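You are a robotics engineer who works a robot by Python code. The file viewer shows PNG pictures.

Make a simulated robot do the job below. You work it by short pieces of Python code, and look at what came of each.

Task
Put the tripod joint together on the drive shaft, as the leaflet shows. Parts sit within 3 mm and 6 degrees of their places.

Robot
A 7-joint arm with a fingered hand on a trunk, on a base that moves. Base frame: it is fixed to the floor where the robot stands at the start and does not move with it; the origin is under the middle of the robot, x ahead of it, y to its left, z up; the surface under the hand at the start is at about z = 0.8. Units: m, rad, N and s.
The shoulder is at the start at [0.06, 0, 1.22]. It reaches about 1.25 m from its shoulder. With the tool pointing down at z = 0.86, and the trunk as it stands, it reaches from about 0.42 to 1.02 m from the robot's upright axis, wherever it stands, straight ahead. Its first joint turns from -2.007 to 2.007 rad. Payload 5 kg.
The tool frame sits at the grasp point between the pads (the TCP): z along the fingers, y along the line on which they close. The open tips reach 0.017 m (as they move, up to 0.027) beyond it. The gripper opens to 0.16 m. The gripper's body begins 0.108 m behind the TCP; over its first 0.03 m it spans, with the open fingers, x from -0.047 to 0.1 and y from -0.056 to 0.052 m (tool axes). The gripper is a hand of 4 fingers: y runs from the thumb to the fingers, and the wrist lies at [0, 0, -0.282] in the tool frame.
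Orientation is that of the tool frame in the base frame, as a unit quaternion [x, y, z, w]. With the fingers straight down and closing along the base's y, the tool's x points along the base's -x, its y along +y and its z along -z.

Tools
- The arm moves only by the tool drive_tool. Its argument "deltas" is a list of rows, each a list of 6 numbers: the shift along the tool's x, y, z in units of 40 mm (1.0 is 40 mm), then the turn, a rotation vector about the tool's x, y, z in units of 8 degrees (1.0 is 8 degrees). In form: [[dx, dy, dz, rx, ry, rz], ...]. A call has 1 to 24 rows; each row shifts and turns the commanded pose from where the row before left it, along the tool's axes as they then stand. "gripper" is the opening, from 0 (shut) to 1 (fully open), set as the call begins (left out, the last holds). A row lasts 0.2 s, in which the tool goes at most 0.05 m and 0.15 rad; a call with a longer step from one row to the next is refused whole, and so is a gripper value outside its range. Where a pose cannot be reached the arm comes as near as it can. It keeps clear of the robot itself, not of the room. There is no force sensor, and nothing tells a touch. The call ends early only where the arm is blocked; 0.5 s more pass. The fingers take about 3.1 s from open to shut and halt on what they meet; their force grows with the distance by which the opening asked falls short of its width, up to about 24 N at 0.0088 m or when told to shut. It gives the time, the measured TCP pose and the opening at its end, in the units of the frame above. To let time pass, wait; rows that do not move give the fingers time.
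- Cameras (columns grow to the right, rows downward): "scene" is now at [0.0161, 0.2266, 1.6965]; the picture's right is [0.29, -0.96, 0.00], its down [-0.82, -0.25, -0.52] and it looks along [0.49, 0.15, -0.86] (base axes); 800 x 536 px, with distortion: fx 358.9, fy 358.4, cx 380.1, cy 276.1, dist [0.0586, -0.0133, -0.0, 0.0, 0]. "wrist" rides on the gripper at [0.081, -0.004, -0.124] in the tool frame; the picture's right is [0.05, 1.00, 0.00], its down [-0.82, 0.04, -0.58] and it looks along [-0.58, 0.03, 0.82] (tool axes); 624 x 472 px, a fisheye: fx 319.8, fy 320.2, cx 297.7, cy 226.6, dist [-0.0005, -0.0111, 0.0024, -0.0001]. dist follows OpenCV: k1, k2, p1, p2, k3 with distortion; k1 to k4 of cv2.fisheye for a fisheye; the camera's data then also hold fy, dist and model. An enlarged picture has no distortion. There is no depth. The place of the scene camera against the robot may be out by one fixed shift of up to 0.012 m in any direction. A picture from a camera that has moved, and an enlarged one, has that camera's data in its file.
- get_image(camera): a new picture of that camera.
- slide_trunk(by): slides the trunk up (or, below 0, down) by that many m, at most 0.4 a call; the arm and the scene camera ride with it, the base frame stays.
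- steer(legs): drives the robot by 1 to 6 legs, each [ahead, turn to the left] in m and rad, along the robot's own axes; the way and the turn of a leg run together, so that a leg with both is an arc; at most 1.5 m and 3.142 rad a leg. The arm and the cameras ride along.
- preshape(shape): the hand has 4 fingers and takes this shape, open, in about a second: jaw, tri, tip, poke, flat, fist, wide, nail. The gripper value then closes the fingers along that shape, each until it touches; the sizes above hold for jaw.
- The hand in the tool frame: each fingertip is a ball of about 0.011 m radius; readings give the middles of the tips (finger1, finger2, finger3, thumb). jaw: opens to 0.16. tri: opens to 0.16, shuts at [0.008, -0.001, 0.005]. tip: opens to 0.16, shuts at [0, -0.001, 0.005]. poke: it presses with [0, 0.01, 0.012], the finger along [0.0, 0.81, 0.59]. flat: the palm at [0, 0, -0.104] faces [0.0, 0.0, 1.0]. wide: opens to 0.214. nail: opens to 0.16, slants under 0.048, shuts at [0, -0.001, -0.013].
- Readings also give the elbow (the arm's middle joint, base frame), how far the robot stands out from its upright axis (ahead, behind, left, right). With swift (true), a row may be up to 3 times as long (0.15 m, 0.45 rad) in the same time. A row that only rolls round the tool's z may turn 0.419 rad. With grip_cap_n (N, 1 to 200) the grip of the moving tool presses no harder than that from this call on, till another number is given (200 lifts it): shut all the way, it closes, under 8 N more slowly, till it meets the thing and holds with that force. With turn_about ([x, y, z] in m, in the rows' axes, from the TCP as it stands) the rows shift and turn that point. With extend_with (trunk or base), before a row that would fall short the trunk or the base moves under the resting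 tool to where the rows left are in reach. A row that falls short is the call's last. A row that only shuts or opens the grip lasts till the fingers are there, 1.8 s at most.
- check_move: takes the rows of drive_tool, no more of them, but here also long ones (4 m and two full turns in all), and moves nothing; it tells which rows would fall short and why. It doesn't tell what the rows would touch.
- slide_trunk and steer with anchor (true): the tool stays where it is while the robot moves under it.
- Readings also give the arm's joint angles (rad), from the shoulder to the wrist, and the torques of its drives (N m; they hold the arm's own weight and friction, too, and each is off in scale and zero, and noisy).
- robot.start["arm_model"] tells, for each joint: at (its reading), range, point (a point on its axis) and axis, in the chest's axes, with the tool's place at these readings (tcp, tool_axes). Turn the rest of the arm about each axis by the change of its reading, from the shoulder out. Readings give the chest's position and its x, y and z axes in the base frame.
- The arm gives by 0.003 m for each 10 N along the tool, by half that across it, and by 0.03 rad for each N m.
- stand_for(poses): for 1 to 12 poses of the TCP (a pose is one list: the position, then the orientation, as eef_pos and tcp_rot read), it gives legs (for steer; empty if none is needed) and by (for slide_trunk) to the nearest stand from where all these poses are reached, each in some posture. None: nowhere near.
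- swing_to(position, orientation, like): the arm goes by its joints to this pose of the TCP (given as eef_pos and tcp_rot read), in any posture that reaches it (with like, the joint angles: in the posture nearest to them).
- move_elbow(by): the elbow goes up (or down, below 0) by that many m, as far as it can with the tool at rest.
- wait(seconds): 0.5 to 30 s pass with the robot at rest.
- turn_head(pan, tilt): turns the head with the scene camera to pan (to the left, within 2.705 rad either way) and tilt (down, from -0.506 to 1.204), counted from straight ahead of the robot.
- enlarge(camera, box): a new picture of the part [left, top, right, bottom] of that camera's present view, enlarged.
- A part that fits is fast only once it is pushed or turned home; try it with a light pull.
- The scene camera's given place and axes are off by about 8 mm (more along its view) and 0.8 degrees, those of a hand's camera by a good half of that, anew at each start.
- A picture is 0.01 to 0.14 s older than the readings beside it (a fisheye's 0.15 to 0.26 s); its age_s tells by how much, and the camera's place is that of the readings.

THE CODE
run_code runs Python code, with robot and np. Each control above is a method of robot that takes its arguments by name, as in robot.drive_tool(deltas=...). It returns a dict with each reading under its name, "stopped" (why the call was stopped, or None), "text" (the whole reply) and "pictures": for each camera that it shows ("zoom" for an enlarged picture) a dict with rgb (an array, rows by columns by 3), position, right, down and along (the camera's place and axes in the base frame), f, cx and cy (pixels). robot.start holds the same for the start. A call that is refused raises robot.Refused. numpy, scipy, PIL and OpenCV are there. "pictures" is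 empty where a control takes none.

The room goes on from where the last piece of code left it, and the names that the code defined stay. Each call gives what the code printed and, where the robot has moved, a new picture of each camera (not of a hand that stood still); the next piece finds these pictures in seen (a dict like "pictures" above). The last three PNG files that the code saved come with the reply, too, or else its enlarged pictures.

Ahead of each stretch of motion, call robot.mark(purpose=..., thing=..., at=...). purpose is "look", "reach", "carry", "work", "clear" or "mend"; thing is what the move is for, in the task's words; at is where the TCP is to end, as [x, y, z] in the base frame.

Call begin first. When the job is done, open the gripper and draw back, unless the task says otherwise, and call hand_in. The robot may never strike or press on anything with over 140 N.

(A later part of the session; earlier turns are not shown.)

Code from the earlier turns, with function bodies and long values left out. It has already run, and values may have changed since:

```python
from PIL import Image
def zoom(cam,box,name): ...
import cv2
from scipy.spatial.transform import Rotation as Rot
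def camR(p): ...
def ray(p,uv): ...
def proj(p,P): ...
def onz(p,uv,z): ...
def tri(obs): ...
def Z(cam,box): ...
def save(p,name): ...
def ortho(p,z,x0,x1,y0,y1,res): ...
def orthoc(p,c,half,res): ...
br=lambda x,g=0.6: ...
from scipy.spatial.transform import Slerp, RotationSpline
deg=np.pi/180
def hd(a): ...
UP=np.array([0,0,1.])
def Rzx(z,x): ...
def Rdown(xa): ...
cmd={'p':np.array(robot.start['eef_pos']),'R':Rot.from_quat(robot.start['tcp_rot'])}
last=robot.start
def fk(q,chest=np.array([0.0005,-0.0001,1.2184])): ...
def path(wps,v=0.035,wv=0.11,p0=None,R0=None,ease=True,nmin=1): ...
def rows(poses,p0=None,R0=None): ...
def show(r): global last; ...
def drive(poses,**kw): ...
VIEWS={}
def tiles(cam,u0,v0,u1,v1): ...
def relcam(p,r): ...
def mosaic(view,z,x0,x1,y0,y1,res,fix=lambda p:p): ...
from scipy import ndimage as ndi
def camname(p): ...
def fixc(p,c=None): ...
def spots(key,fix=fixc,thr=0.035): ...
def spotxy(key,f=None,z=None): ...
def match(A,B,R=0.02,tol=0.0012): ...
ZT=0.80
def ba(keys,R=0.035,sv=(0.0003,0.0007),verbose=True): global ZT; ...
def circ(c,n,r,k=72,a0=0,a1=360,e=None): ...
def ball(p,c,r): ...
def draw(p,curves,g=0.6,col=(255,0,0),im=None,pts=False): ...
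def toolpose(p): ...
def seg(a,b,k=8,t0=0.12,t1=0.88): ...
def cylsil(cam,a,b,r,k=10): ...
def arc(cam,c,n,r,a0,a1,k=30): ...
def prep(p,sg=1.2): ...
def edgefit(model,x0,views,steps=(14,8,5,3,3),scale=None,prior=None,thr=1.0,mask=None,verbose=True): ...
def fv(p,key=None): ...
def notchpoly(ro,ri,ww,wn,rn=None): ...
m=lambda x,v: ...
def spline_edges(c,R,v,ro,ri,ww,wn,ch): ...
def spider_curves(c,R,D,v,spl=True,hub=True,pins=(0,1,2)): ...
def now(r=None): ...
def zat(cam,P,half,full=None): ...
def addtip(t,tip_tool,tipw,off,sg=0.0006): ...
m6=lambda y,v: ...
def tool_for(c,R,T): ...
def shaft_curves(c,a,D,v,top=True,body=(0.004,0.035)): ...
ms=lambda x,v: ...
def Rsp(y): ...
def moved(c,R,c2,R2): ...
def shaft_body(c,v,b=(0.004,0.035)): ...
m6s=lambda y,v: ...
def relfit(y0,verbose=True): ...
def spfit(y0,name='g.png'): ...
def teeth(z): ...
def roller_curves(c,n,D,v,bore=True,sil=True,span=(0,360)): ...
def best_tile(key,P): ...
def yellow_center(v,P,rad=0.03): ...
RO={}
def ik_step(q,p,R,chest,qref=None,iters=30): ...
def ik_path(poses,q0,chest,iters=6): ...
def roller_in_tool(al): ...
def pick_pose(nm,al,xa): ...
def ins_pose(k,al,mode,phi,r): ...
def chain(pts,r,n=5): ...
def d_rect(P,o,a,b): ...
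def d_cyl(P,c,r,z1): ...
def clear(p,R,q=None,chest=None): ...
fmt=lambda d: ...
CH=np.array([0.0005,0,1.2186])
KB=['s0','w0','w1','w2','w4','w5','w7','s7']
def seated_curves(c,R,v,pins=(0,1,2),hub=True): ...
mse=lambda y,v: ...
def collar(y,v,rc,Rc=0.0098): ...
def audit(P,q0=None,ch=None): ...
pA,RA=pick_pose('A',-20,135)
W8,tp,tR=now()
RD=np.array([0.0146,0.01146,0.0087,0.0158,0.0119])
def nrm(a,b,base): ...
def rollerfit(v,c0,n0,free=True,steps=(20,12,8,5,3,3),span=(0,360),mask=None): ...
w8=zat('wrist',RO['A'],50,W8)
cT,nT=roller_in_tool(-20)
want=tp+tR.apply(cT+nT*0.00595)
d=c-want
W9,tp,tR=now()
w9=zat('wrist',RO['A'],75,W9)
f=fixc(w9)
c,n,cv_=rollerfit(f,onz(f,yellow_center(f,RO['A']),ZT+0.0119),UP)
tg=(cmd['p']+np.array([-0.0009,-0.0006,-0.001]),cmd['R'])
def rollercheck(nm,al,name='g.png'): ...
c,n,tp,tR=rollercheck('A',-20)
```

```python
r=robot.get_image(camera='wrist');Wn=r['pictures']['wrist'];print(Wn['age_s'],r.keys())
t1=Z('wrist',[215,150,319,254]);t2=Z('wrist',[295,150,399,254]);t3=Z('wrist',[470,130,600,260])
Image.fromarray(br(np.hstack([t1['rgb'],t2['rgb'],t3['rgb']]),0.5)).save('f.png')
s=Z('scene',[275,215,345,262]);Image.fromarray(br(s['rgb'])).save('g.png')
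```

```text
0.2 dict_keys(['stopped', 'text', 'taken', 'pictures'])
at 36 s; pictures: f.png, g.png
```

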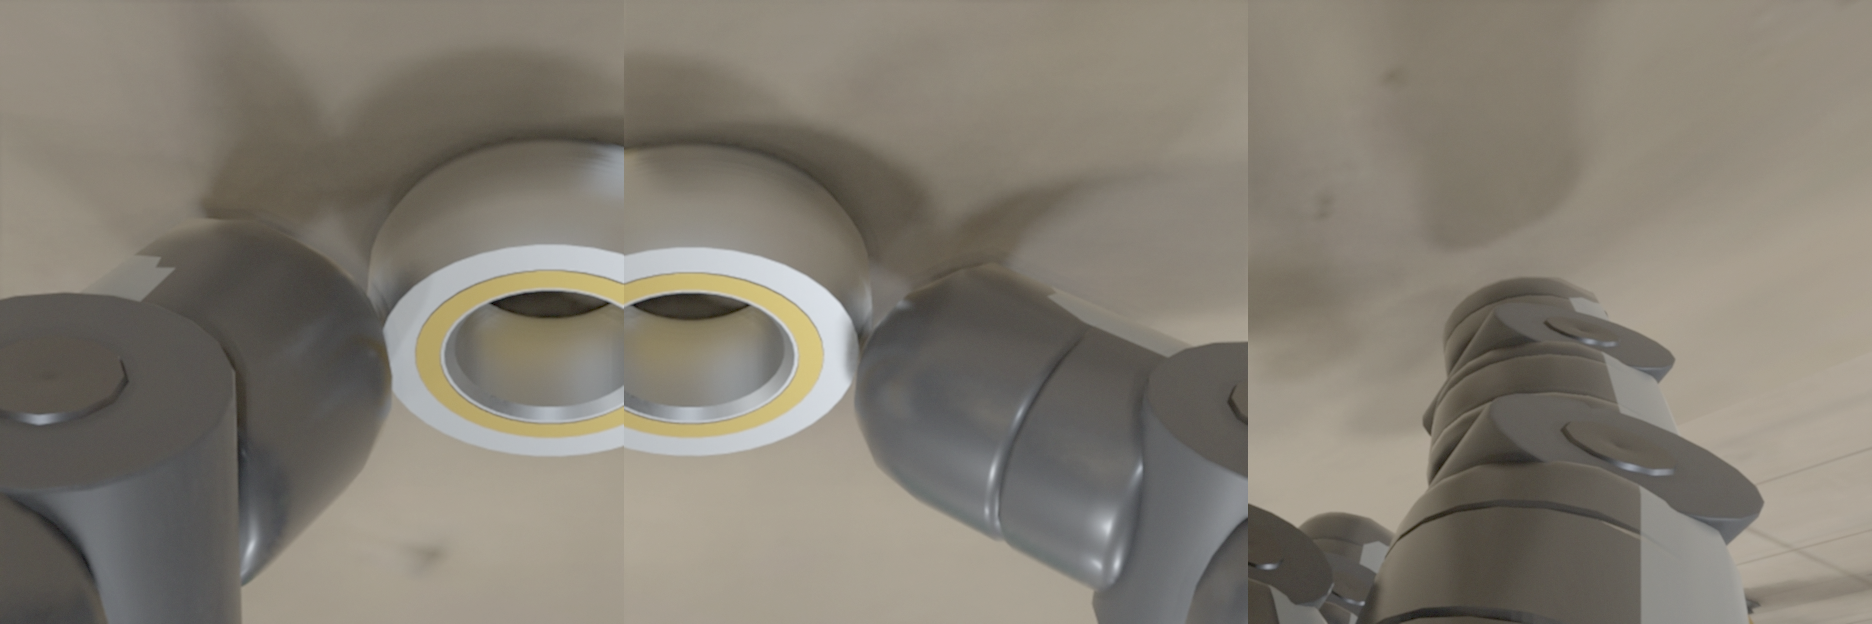

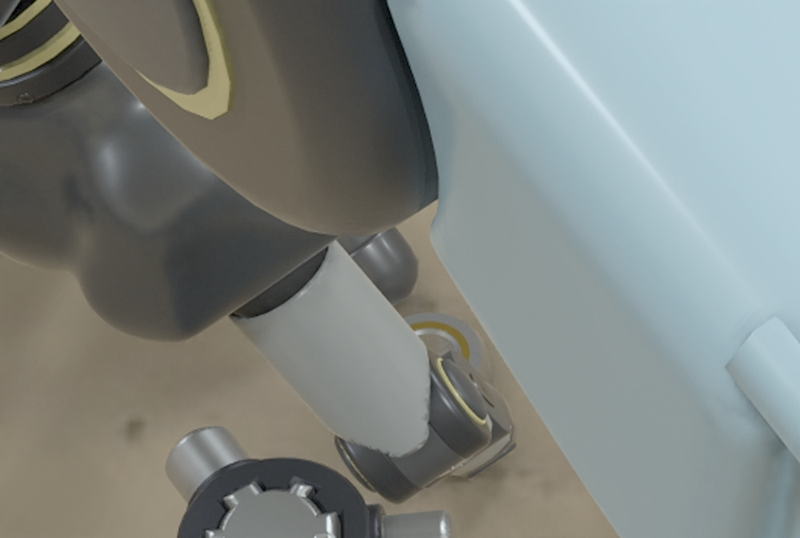

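```python
tg=(cmd['p']+np.array([0,0,0.0018]),cmd['R'])
r=drive([tg]*3,gripper=0.0,grip_cap_n=14)
def rollerface(f,P,n0):
    """start guess from the yellow ring, size giving depth"""
    im=f['rgb'].astype(float);uv=proj(f,P)[0];rp=0.03*f['f']/((P-f['position'])@camR(f))[2]
    yy,xx=np.mgrid[:im.shape[0],:im.shape[1]]
    mk=((im[...,0]-im[...,2])>0.55*im[...,0])&(im[...,0]>60)&(np.hypot(xx-uv[0],yy-uv[1])<rp)
    mk=ndi.binary_opening(mk,iterations=1)
    pts=cv2.convexHull(np.c_[xx[mk],yy[mk]].astype(np.float32));(u,v),(a,b),_=cv2.fitEllipse(pts)
    o,d=ray(f,(u,v));return o+d*(2*RD[1]*f['f']/max(a,b))/(d@f['along'])
def held(al,name='g.png',half=75):
    Wn,tp,tR=now();cT,nT=roller_in_tool(al);P=tp+tR.apply(cT+nT*0.006)
    wz=zat('wrist',P,half,Wn);f=fixc(wz)
    c,n,cv_=rollerfit(f,rollerface(f,P,tR.apply(nT)),tR.apply(nT),steps=(10,8,5,3,3));print('face',c,n)
    nt=tR.inv().apply(n);print('face in tool',tR.inv().apply(c-tp)*1e3,'nominal',(cT+nT*0.00595)*1e3,'alpha',np.arctan2(nt[0],-nt[2])/deg,'side tilt',np.arcsin(nt[1])/deg)
    Image.fromarray(draw(f,cv_[0])).save(name);return c,n,tp,tR
c,n,tp,tR=held(-20)
```

```text
t 36.9 stopped None pos [0.5792 0.6032 0.821 ] err mm [1.1275 0.5798 1.161 ] rot err deg [-0.1823  0.0093 -0.0309] open 0.0238
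 tips [[0.0299, 0.1221, -0.0132], [0.0, 0.0225, 0.0059], [-0.0298, 0.121, -0.0117], [-0.0001, -0.0242, 0.0042]]
 q [-1.011, 1.121, -0.052, 1.286, -0.398, 0.85, 0.482] tau [-1.13, -33.8, 1.1, -13.35, -0.8, -0.18, 0.03] elbow [0.3142, 0.3967, 1.398] chest [0.0004, 0.0009, 1.2186]
 cam-derived tcp [0.5796 0.6032 0.8212] err mm [1.5074 0.6192 1.3849] rot err [-0.0939 -0.0968 -0.0825]
fit: [(112, 120, 0.39)]
face [0.581  0.6027 0.8109] [-0.0003  0.      1.    ]
face in tool [ 2.2225  0.6254 10.2158] nominal [ 1.3168 -1.      8.6178] alpha -20.119937834744945 side tilt -0.010712588648662496
at 37 s; pictures: scene, wrist, g.png
```

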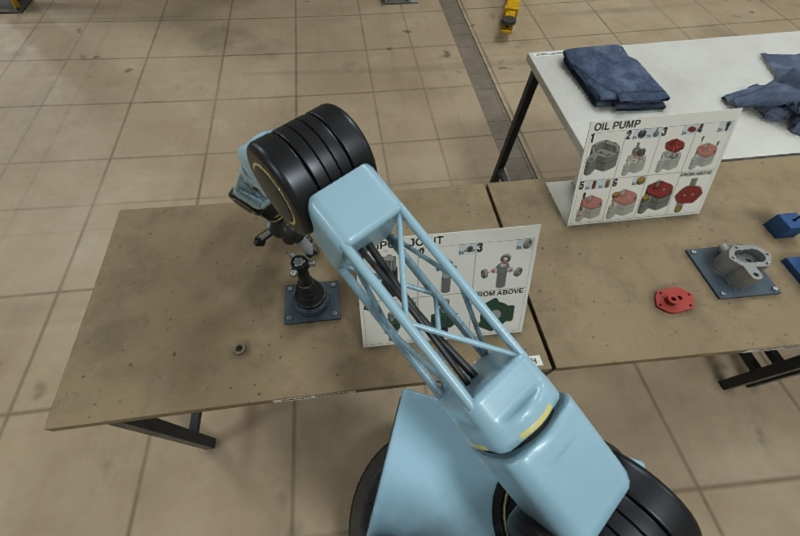

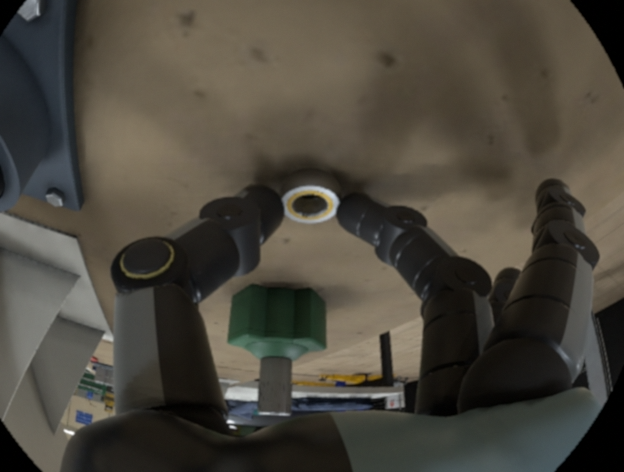

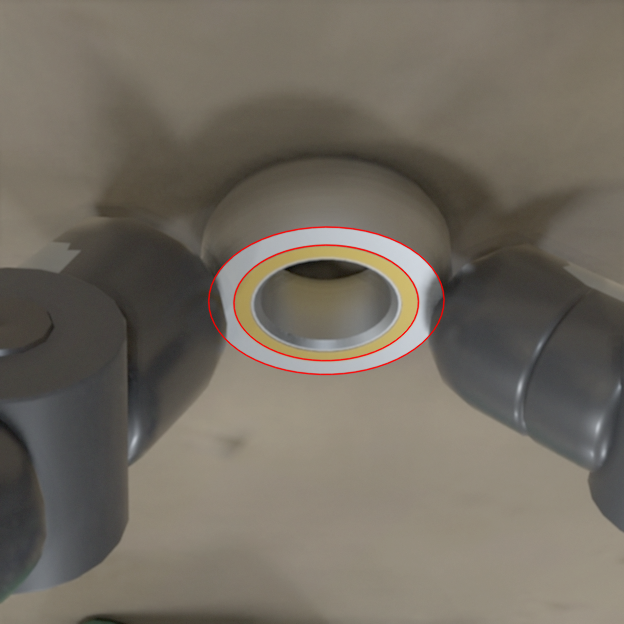

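```python
pi,Ri=ins_pose(3,-20,2,0,0.027)
robot.mark(purpose='carry',thing='first roller',at=[float(a) for a in pi])
p0=cmd['p'].copy()
r=drive([(p0+UP*d,cmd['R']) for d in (0.004,0.012,0.025,0.04,0.045)])
c,n,tp,tR=held(-20)
```

```text
t 38.4 stopped None pos [0.5775 0.6025 0.8646] err mm [-0.5725 -0.1202 -0.239 ] rot err deg [-0.0781 -0.0339 -0.0126] open 0.0032
 tips [[0.0304, 0.1243, -0.0156], [0.0004, 0.011, 0.0063], [-0.0296, 0.123, -0.0126], [-0.0005, -0.0149, 0.0043]]
 q [-1.009, 1.051, -0.049, 1.318, -0.393, 0.885, 0.464] tau [0.64, -32.49, 0.98, -13.06, -0.85, 0.16, 0.08] elbow [0.303, 0.382, 1.4316] chest [0.0004, 0.0009, 1.2186]
 cam-derived tcp [0.577  0.6013 0.8642] err mm [-1.0243 -1.3532 -0.6731] rot err [-0.0552  0.0374 -0.1701]
fit: [(62, 120, 0.67)]
face [0.5841 0.5941 0.8032] [ 0.1599 -0.1276  0.9789]
face in tool [11.4162  0.0299 60.7518] nominal [ 1.3168 -1.      8.6178] alpha -31.74058254135025 side tilt 1.276209719350842
at 38 s; pictures: scene, wrist, g.png
```

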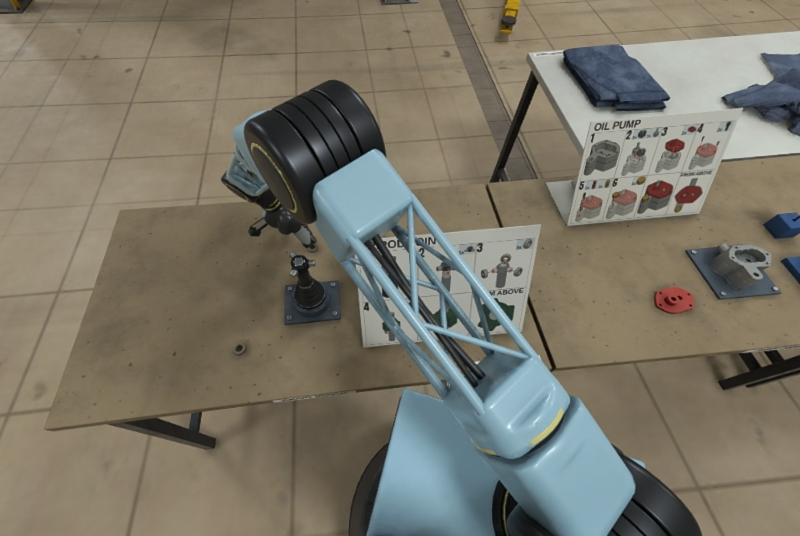

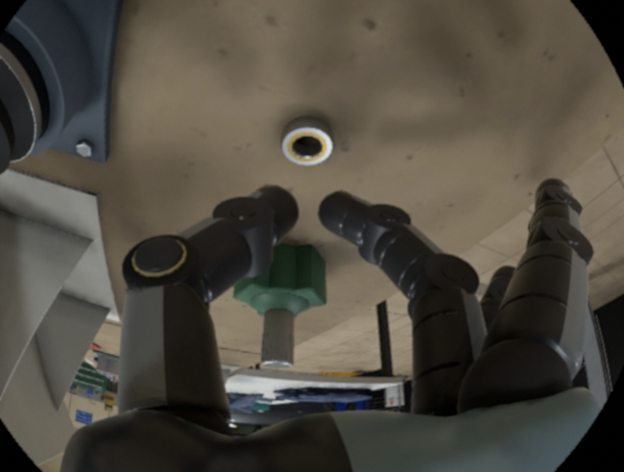

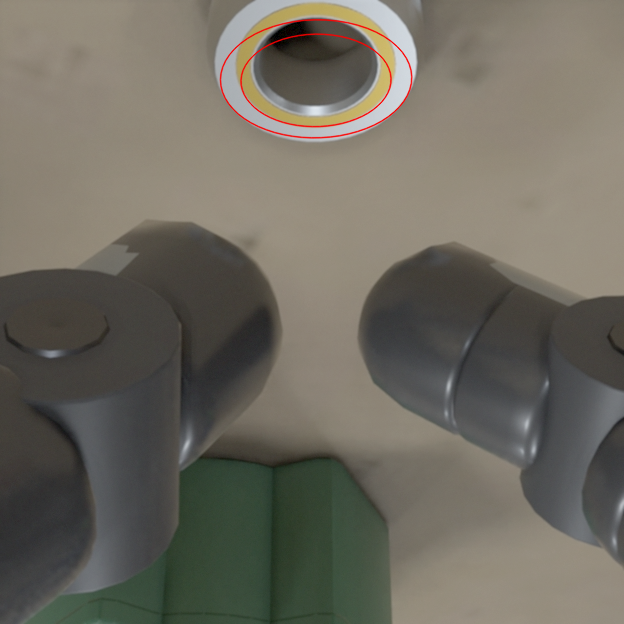

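```python
f=fixc(zat('wrist',RO['A'],50));c,n,cv_=rollerfit(f,rollerface(f,RO['A'],UP),UP,steps=(10,8,5,3,3));print(c,n)
ca=onz(f,proj(f,c)[0],ZT+0.0119);print(ca)
robot.mark(purpose='mend',thing='first roller',at=[float(ca[0]),float(ca[1]),0.81])
r=robot.preshape(shape='nail');show(r)
tg=(np.array([ca[0],ca[1],0.845]),Rdown(135))
r=drive(path([tg],v=0.02,wv=0.06)+[tg]*3,gripper=0.27)
W10,tp,tR=now()
```

```text
fit: [(119, 120, 0.55)]
[0.5778 0.5994 0.8094] [0.0024 0.0028 1.    ]
[0.5778 0.5994 0.8094]
t 39.3 stopped None pos [0.5776 0.6026 0.8642] err mm [-0.4725 -0.0202 -0.639 ] rot err deg [-0.0781 -0.0339 -0.0126] open 0.1595
 tips [[0.0304, 0.1243, -0.0156], [0.0, 0.0873, 0.0083], [-0.0296, 0.123, -0.0126], [0.0005, -0.0846, 0.0083]]
 q [-1.009, 1.052, -0.049, 1.318, -0.393, 0.885, 0.466] tau [0.57, -34.48, 1.48, -13.63, -1.0, -0.04, -0.05] elbow [0.303, 0.382, 1.4316] chest [0.0005, 0.001, 1.2186]
t 42.0 stopped None pos [0.5784 0.6004 0.8467] err mm [0.6336 0.9747 1.7   ] rot err deg [-0.2118  0.0877 -0.178 ] open 0.0465
 tips [[0.0304, 0.1243, -0.0156], [-0.0002, 0.0331, -0.0107], [-0.0303, 0.1218, -0.0124], [0.0001, -0.036, -0.0136]]
 q [-0.75, 1.04, 0.18, 1.37, -0.23, 0.756, 0.229] tau [-0.34, -32.93, 3.93, -13.93, -0.4, -0.31, 0.04] elbow [0.3859, 0.3151, 1.4384] chest [0.0005, 0.001, 1.2186]
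 cam-derived tcp [0.5779 0.6011 0.8462] err mm [0.1353 1.724  1.1715] rot err [-0.1977  0.0173 -0.3194]
at 42 s; pictures: scene, wrist, 351_zoom.png
```

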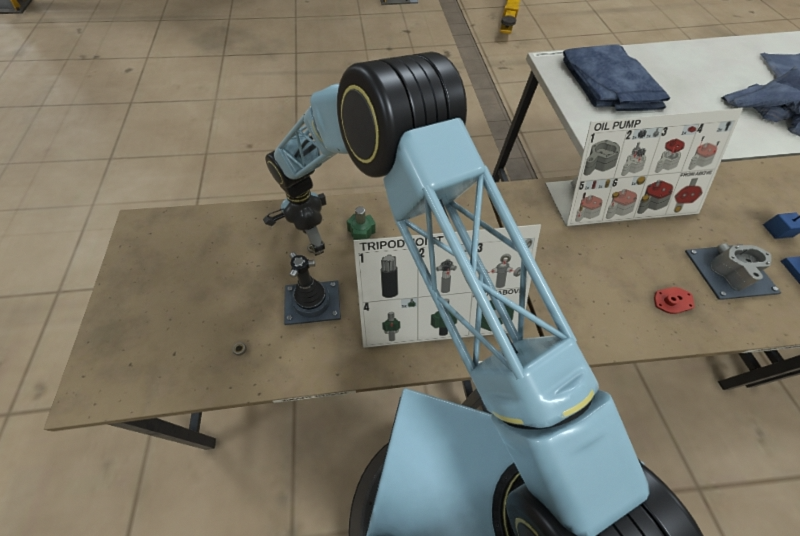

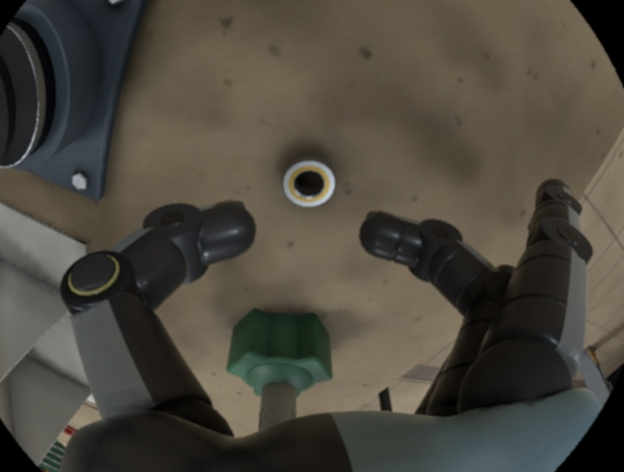

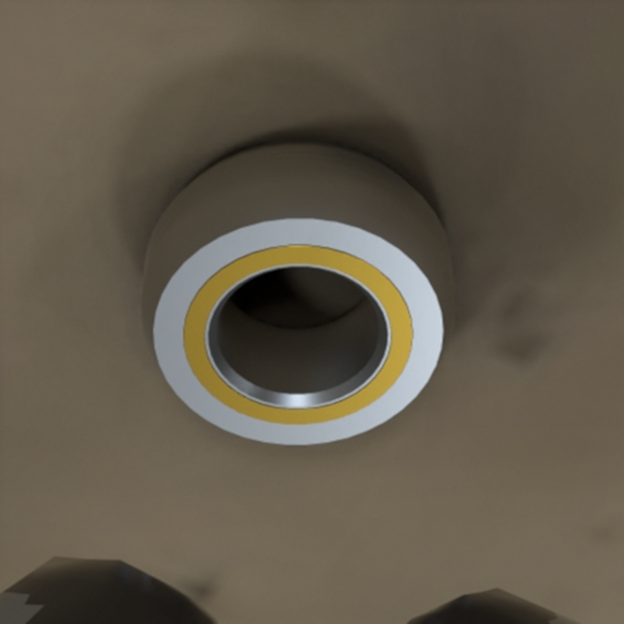

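```python
tips=[tp+tR.apply(t) for t in last['fingertips']];RAD=(.011,.011,.011,.013)
ims=[]
for P in (tips[3],tips[1]):
    s=zat('wrist',P,48);f=fixc(s);ims.append(draw(f,[ball(f,c,rr) for c,rr in zip(tips,RAD)],g=0.45))
Image.fromarray(np.hstack(ims)).save('g.png')
s=zat('scene',tips[3]+UP*0.01,30);f=fixc(s);Image.fromarray(draw(f,[ball(f,c,rr) for c,rr in zip(tips,RAD)],g=0.5)).save('f.png')
print(robot.check_move(deltas=[[0,0,0,0,0,0]])['text'])
```

```text
every row is in reach
fingertips at the last pose, as now bent (base frame): [[0.645, 0.71, 0.86], [0.601, 0.623, 0.856], [0.685, 0.665, 0.857], [0.552, 0.575, 0.859]]
at 42 s; pictures: scene, wrist, g.png, f.png
```

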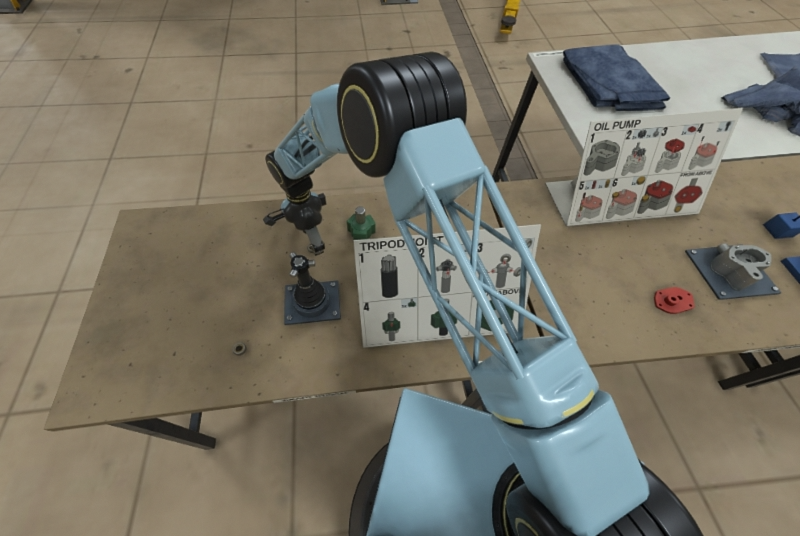

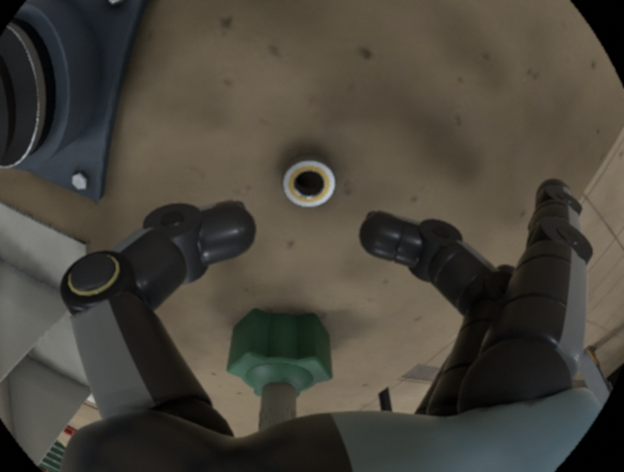

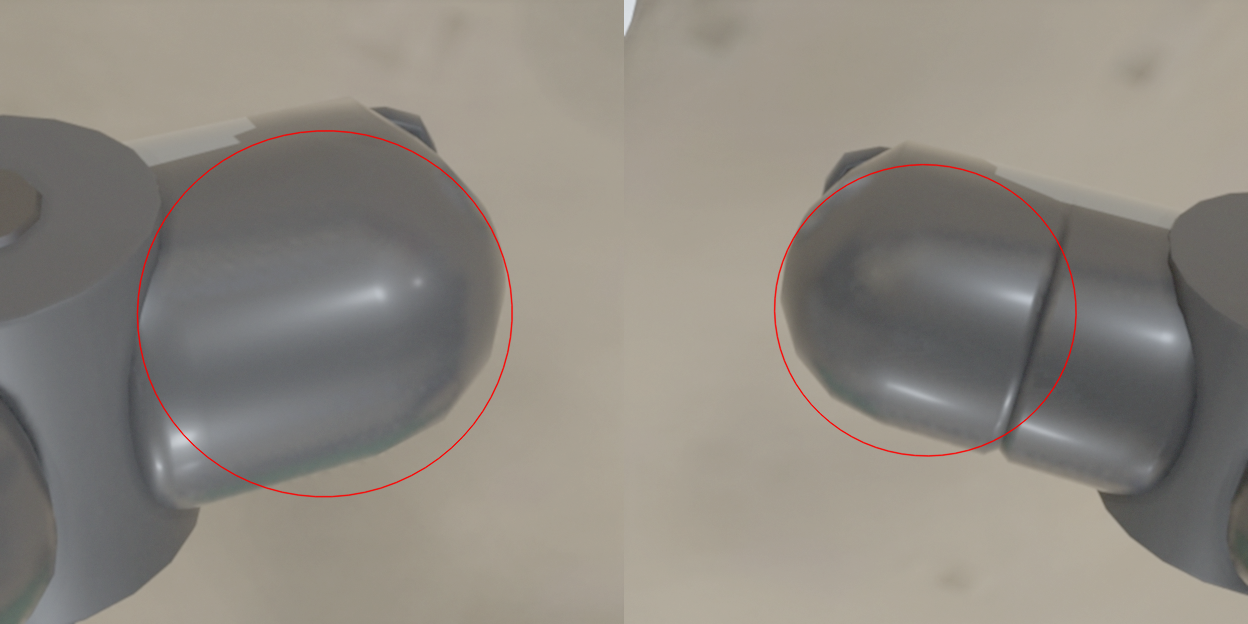

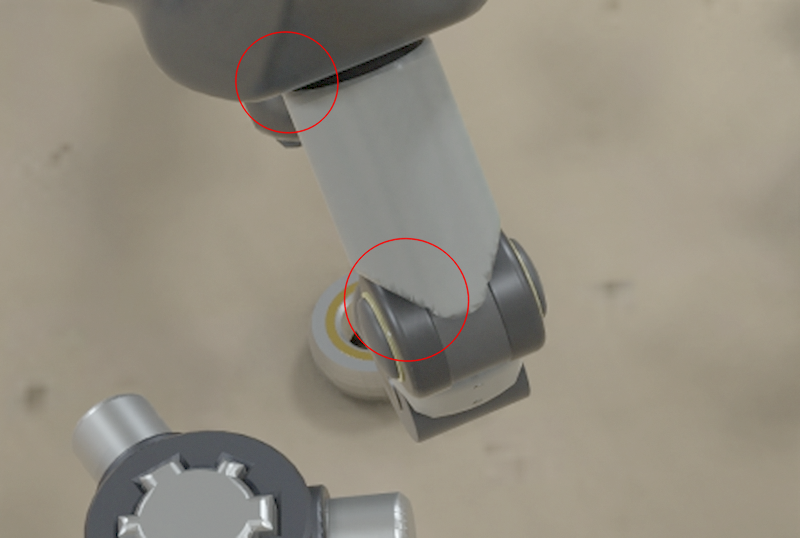

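```python
def roller_in_tool(al):
    n=np.array([np.sin(al*deg),0,-np.cos(al*deg)]);return np.array([0,-0.001,-0.002]),n
HAND=np.array(chain([(0,-0.035,-0.11),(0,-0.078,-0.05),(0,-0.055,-0.022)],0.017)+chain([(0,0.035,-0.11),(0,0.078,-0.05),(0,0.055,-0.022)],0.016)
 +chain([(0.03,0.035,-0.11),(0.03,0.1,-0.06),(0.03,0.124,-0.015)],0.014)+chain([(-0.03,0.035,-0.11),(-0.03,0.1,-0.06),(-0.03,0.124,-0.015)],0.014)
 +[np.array([a,b,z,0.03]) for a in(-0.022,0.022) for b in(-0.028,0.025) for z in(-0.135,-0.15)]+chain([(0.04,0,-0.14),(0.087,-0.005,-0.13)],0.022)+[np.array([-0.05,0,-0.15,0.022])]
 +chain([(0,0,-0.18),(0,0,-0.2)],0.04)+chain([(0,0,-0.23),(0,0,-0.29)],0.06))
qn=np.array(last['joint angles'])
for k,mode,phi in [(3,2,0),(1,2,0),(1,2,180),(1,1,0),(2,1,0),(2,1,180)]:
    p,R=ins_pose(k,-1e-6,mode,phi,0.045);p2,_=ins_pose(k,-1e-6,mode,phi,0.03)
    best=[]
    for dz in (0,0.15):
        sols=[]
        for q5 in(-1.5,0,1.5):
            for q7 in(-2,0,2):
                q,e=ik_step([-1,0.6,0,1.6,q5,1.0,q7],p,R,CH+UP*dz,iters=60)
                if e<0.001: sols.append((abs(q[5]),q))
        best.append(min(sols,key=lambda s:s[0])[1].round(2) if sols else None)
    print(k,mode,phi,fmt(clear(p,R)),'|',fmt(clear(p2,R)),best)
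    Rm=Slerp([0,1],Rot.concatenate([cmd['R'],R]))
    print('   ',robot.check_move(deltas=rows([(cmd['p']+UP*0.15,cmd['R']),(p+UP*0.08,R),(p,R),(p2,R)]))['text'])
```

```text
3 2 0 leaf 90 strut 292 table 124 shaft 27 hous 173 | leaf 105 strut 307 table 124 shaft 22 hous 181 [array([-1.52,  1.3 , -0.47,  1.28, -0.55,  1.83, -2.26]), array([-1.44,  1.55, -0.37,  1.05, -0.53,  1.86, -2.16])]
    would fall short: row 2, 3, 4 (row 2: joint 6 at its end (1 is at the shoulder); short by 0.115 m and 1.641 rad; another posture of the arm reaches the last pose; with extend_with the robot looks for a place from which the rows are in reach)
fingertips at the last pose, as now bent (base frame): [[0.297, 0.468, 1.023], [0.383, 0.501, 0.993], [0.301, 0.467, 0.963], [0.445, 0.531, 0.993]]
1 2 0 leaf 30 strut 164 table 124 shaft 27 hous 104 | leaf 29 strut 161 table 124 shaft 22 hous 112 [array([ 0.11,  1.79,  1.1 ,  2.33, -0.52, -1.39,  0.17]), array([ 0.15,  2.02,  0.94,  2.11, -0.8 , -1.27,  0.25])]
    every row is in reach
fingertips at the last pose, as now bent (base frame): [[0.517, 0.472, 1.023], [0.446, 0.53, 0.993], [0.517, 0.477, 0.963], [0.389, 0.569, 0.993]]
1 2 180 leaf 29 strut 166 table 87 shaft 21 hous 168 | leaf 28 strut 163 table 87 shaft 22 hous 176 [array([-0.07,  1.51,  0.94,  2.33,  2.72,  1.55,  0.49]), array([-0.05,  1.79,  0.81,  2.11,  2.46,  1.49,  0.49])]
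    every row is in reach
fingertips at the last pose, as now bent (base frame): [[0.315, 0.623, 0.963], [0.391, 0.571, 0.993], [0.319, 0.623, 1.023], [0.445, 0.527, 0.993]]
1 1 0 leaf 139 strut 318 table 124 shaft 52 hous 135 | leaf 126 strut 308 table 124 shaft 41 hous 138 [None, None]
    would fall short: row 2, 3, 4 (row 2: joint 6 at its end (1 is at the shoulder); short by 0.079 m and 1.03 rad; no clear posture reaches the last pose from here; it does with the base 0.45 m ahead and 0.0 to the left; with extend_with the robot looks for a place from which the rows are in reach)
fingertips at the last pose, as now bent (base frame): [[0.331, 0.644, 1.023], [0.402, 0.586, 0.993], [0.331, 0.639, 0.963], [0.459, 0.547, 0.993]]
2 1 0 leaf 58 strut 245 table 124 shaft 52 hous 290 | leaf 44 strut 238 table 124 shaft 41 hous 276 [array([-1.59,  1.03, -0.07,  1.94, -1.46,  1.53, -1.75]), array([-1.62,  1.33, -0.1 ,  1.75, -1.43,  1.49, -1.65])]
    every row is in reach
fingertips at the last pose, as now bent (base frame): [[0.349, 0.414, 1.023], [0.364, 0.505, 0.993], [0.352, 0.416, 0.963], [0.369, 0.574, 0.993]]
2 1 180 leaf 105 strut 301 table 87 shaft 51 hous 289 | leaf 94 strut 294 table 87 shaft 40 hous 275 [array([-1.86,  1.08, -0.39,  1.94, -1.3 ,  1.28,  1.34]), array([-1.81,  1.37, -0.32,  1.74, -1.26,  1.28,  1.44])]
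    every row is in reach
fingertips at the last pose, as now bent (base frame): [[0.378, 0.664, 0.963], [0.371, 0.572, 0.993], [0.381, 0.661, 1.023], [0.36, 0.504, 0.993]]
at 42 s; pictures: scene, wrist
```

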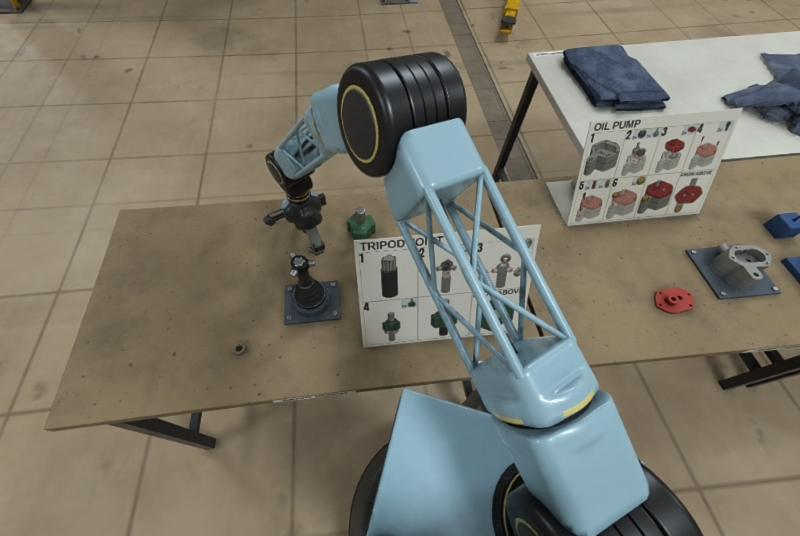

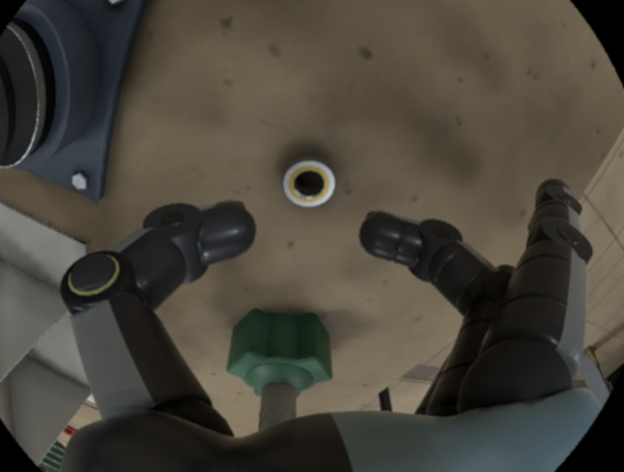

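```python
f=fixc(zat('wrist',RO['A'],50));c,n,cv_=rollerfit(f,rollerface(f,RO['A'],UP),UP,steps=(10,8,5,3,3));print(c,n)
Wn,tp,tR=now()
d=c-(tp+tR.apply([0,-0.0005,-0.0075]));print(d*1e3)
tg=(cmd['p']+d,cmd['R'])
r=drive(path([tg],v=0.014)+[tg]*3)
c,n,tp,tR=held(0)
```

```text
fit: [(115, 120, 0.55)]
[0.5783 0.6023 0.81  ] [0.0003 0.     1.    ]
 cam-derived tcp [0.5779 0.6011 0.8462] err mm [0.1353 1.724  1.1715] rot err [-0.1977  0.0173 -0.3194]
[  0.7042   1.4757 -43.6435]
t 43.7 stopped None pos [0.5788 0.6012 0.8012] err mm [ 0.3294  0.299  -0.1565] rot err deg [-0.3616  0.0257 -0.178 ] open 0.0421
 tips [[0.0301, 0.1223, -0.0118], [-0.0006, 0.0322, -0.0116], [-0.0304, 0.1249, -0.0152], [0.0006, -0.035, -0.0146]]
 q [-0.756, 1.107, 0.169, 1.344, -0.236, 0.714, 0.23] tau [0.5, -33.99, 4.77, -12.86, -0.27, -0.19, -0.03] elbow [0.3938, 0.3264, 1.4036] chest [0.0005, 0.001, 1.2186]
 cam-derived tcp [0.5783 0.6017 0.8015] err mm [-0.1428  0.8346  0.1376] rot err [-0.1811 -0.0195 -0.2709]
fit: [(120, 120, 0.42)]
face [0.5777 0.6027 0.8099] [-0.0001  0.0014  1.    ]
face in tool [ 1.1518  0.1912 -8.3872] nominal [ 0.   -1.   -7.95] alpha -0.07960255000646986 side tilt -0.06278133234237473
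at 44 s; pictures: scene, wrist, g.png
```

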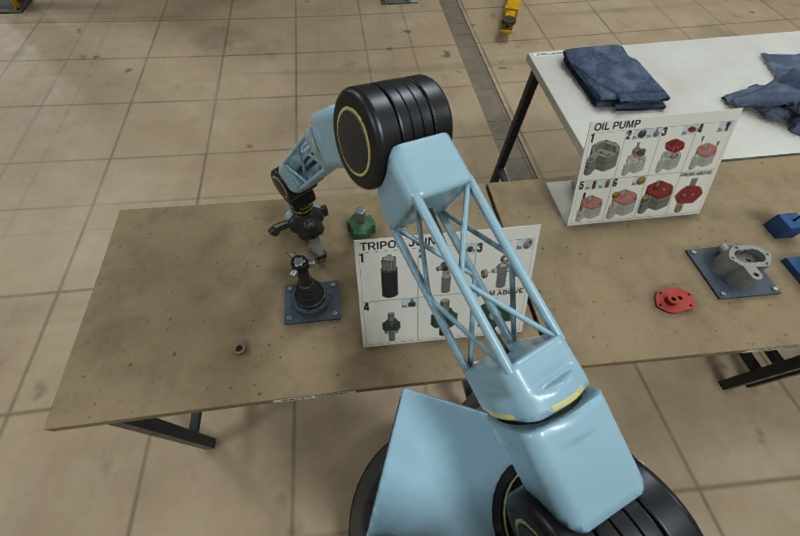

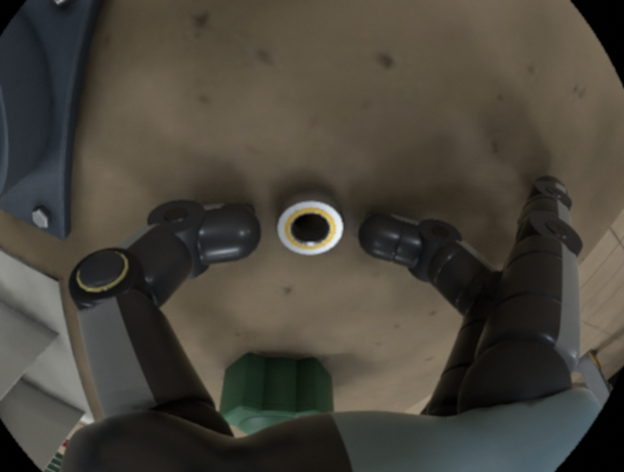

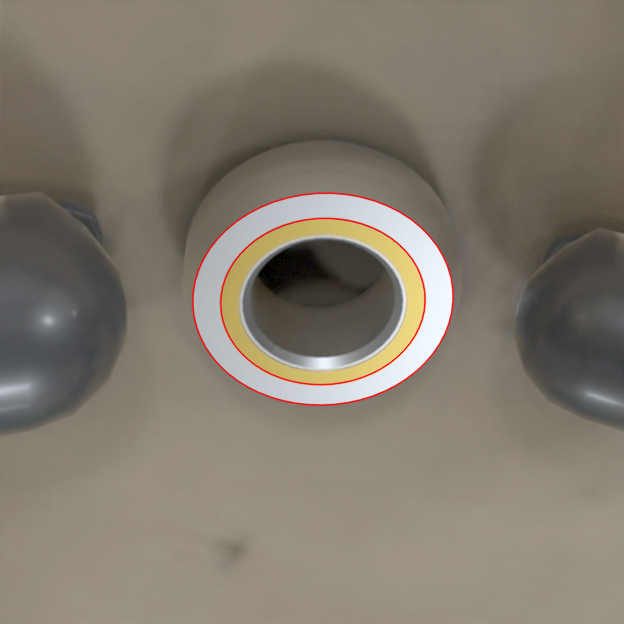

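```python
t1=Z('wrist',[200,165,280,245]);t2=Z('wrist',[340,170,420,250]);t3=Z('wrist',[505,145,605,245])
Image.fromarray(br(np.hstack([t1['rgb'],t2['rgb'],t3['rgb']]),0.45)).save('f.png')
s=Z('scene',[285,225,345,265]);Image.fromarray(br(s['rgb'],0.5)).save('g.png')
```

```text
at 44 s; pictures: f.png, g.png
```

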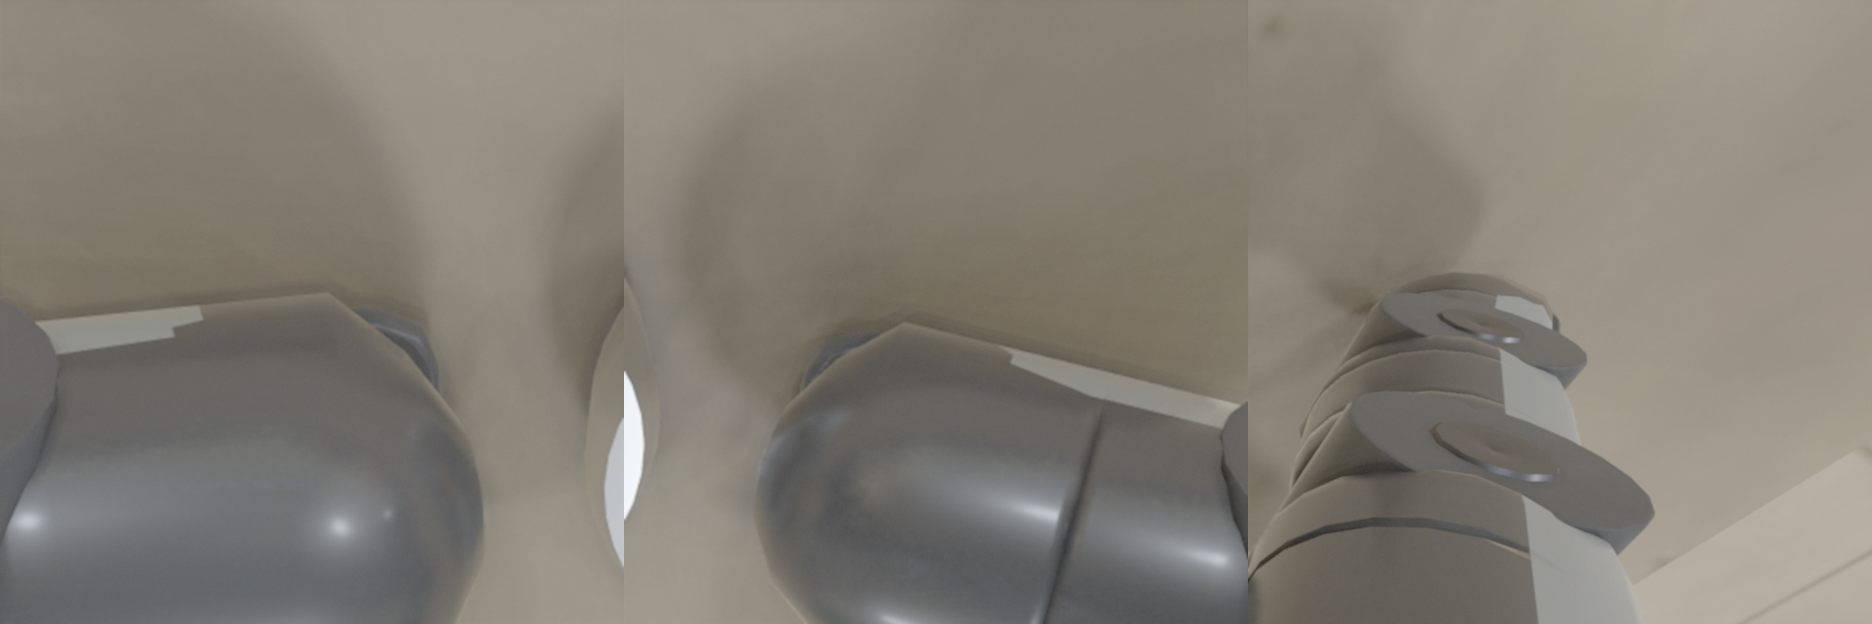

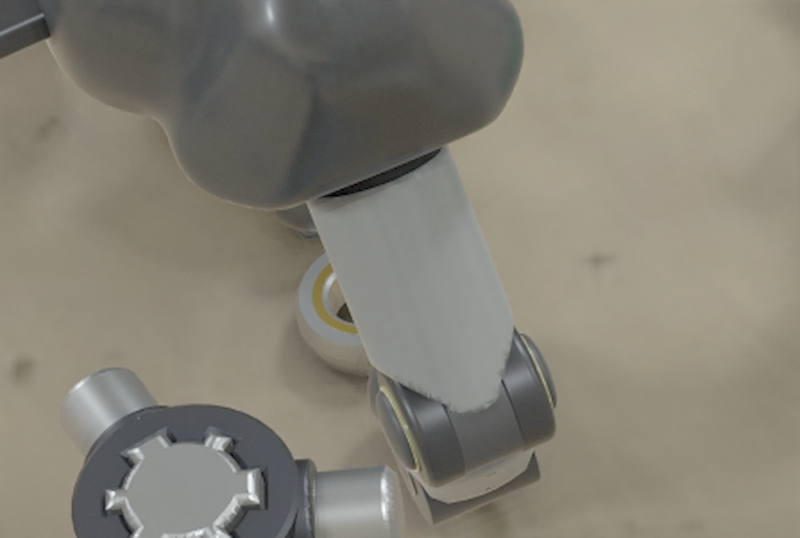

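```python
tg=(cmd['p']+cmd['R'].apply([0.0008,0.0005,0.0025]),cmd['R'])
r=drive([tg]*2)
Wn,tp,tR=now()
r=drive([tg],gripper=0.0,grip_cap_n=5)
c,n,tp,tR=held(0)
```

```text
t 44.2 stopped None pos [0.5778 0.602  0.7993] err mm [-0.4585  0.1798  0.4435] rot err deg [-0.3616  0.0257 -0.178 ] open 0.0421
 tips [[0.0301, 0.1223, -0.0118], [-0.0006, 0.0322, -0.0116], [-0.0304, 0.1249, -0.0152], [0.0006, -0.035, -0.0146]]
 q [-0.759, 1.11, 0.169, 1.342, -0.236, 0.712, 0.232] tau [-0.05, -34.12, 4.47, -12.65, -0.24, -0.22, 0.02] elbow [0.3958, 0.3297, 1.4028] chest [0.0005, 0.0011, 1.2186]
 cam-derived tcp [0.5769 0.6025 0.7996] err mm [-1.3413  0.6577  0.769 ] rot err [-0.0771 -0.0492 -0.3495]
t 45.7 stopped None pos [0.5781 0.6021 0.7997] err mm [-0.1585  0.2798  0.8435] rot err deg [ 0.062  -0.1498 -0.178 ] open 0.027
 tips [[0.0302, 0.1161, -0.0079], [0.0003, 0.0222, -0.012], [-0.0299, 0.1166, -0.0082], [0.0001, -0.0277, -0.0142]]
 q [-0.759, 1.107, 0.168, 1.346, -0.236, 0.705, 0.234] tau [-0.77, -32.58, 3.3, -10.3, -0.27, 0.51, 0.0] elbow [0.3908, 0.3273, 1.4043] chest [0.0005, 0.0009, 1.2187]
 cam-derived tcp [0.5777 0.603  0.8004] err mm [-0.5205  1.2154  1.5244] rot err [ 0.1382 -0.2963 -0.2601]
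fit: [(115, 120, 0.43)]
face [0.5767 0.6019 0.8114] [-0.0154 -0.0242  0.9996]
face in tool [ -0.1069  -1.468  -11.0004] nominal [ 0.   -1.   -7.95] alpha -0.4741792390273713 side tilt -1.2926567042712633
at 46 s; pictures: scene, wrist, g.png
```

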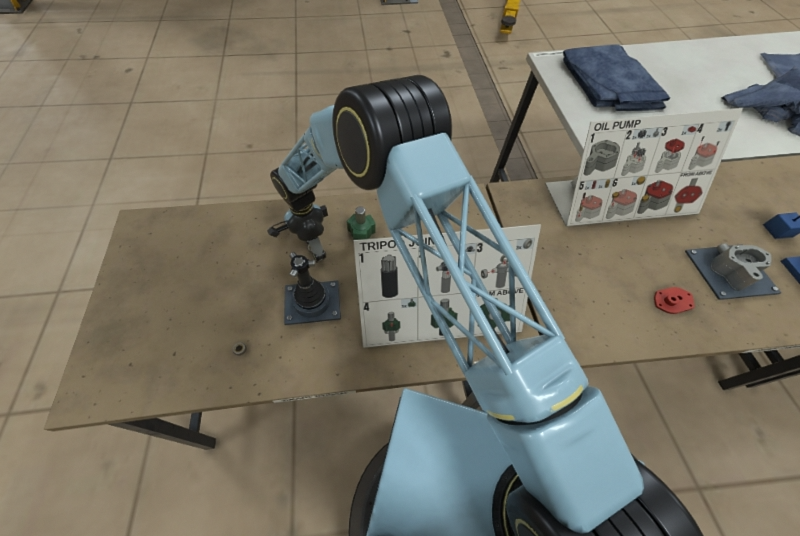

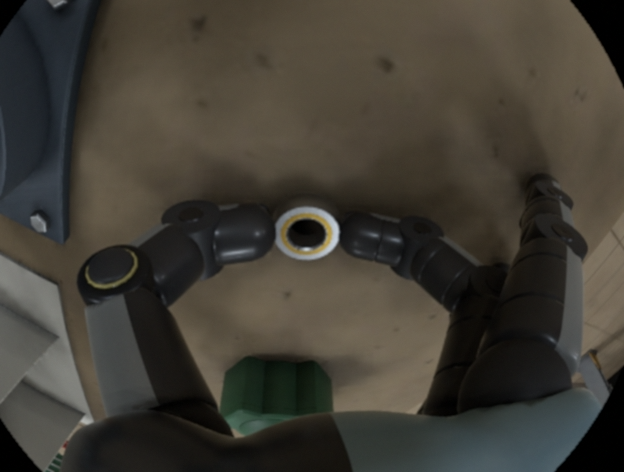

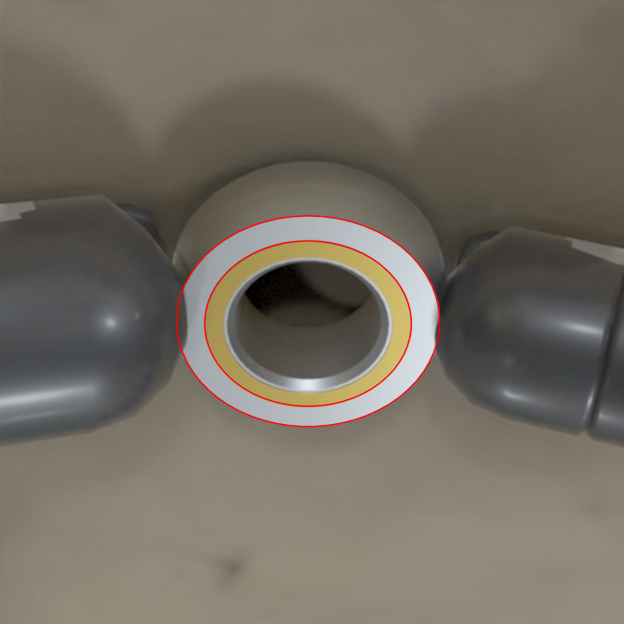

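```python
robot.mark(purpose='carry',thing='first roller',at=[0.418,0.506,0.993])
p0=cmd['p'].copy()
r=drive([(p0+UP*d,cmd['R']) for d in (0.005,0.013,0.021,0.029,0.037,0.04)])
c,n,tp,tR=held(0)
```

```text
t 47.3 stopped None pos [0.5776 0.6024 0.8394] err mm [-0.6585  0.5798  0.5435] rot err deg [-0.1059  0.0439 -0.178 ] open 0.0251
 tips [[0.0291, 0.1003, 0.0023], [0.0004, 0.022, -0.0104], [-0.03, 0.1017, 0.0016], [0.0005, -0.0265, -0.0135]]
 q [-0.754, 1.052, 0.176, 1.36, -0.227, 0.752, 0.227] tau [0.43, -34.59, 4.46, -12.95, -0.22, -0.14, -0.24] elbow [0.3858, 0.3158, 1.4333] chest [0.0005, 0.001, 1.2186]
 cam-derived tcp [0.578  0.603  0.8395] err mm [-0.2898  1.2277  0.6183] rot err [-0.022  -0.0512 -0.3007]
fit: [(107, 120, 0.41)]
face [0.577  0.602  0.8494] [-0.0094 -0.0306  0.9995]
face in tool [-0.0787 -1.4394 -9.9615] nominal [ 0.   -1.   -7.95] alpha -0.9175298894827868 side tilt -1.596129677699643
at 47 s; pictures: scene, wrist, g.png
```

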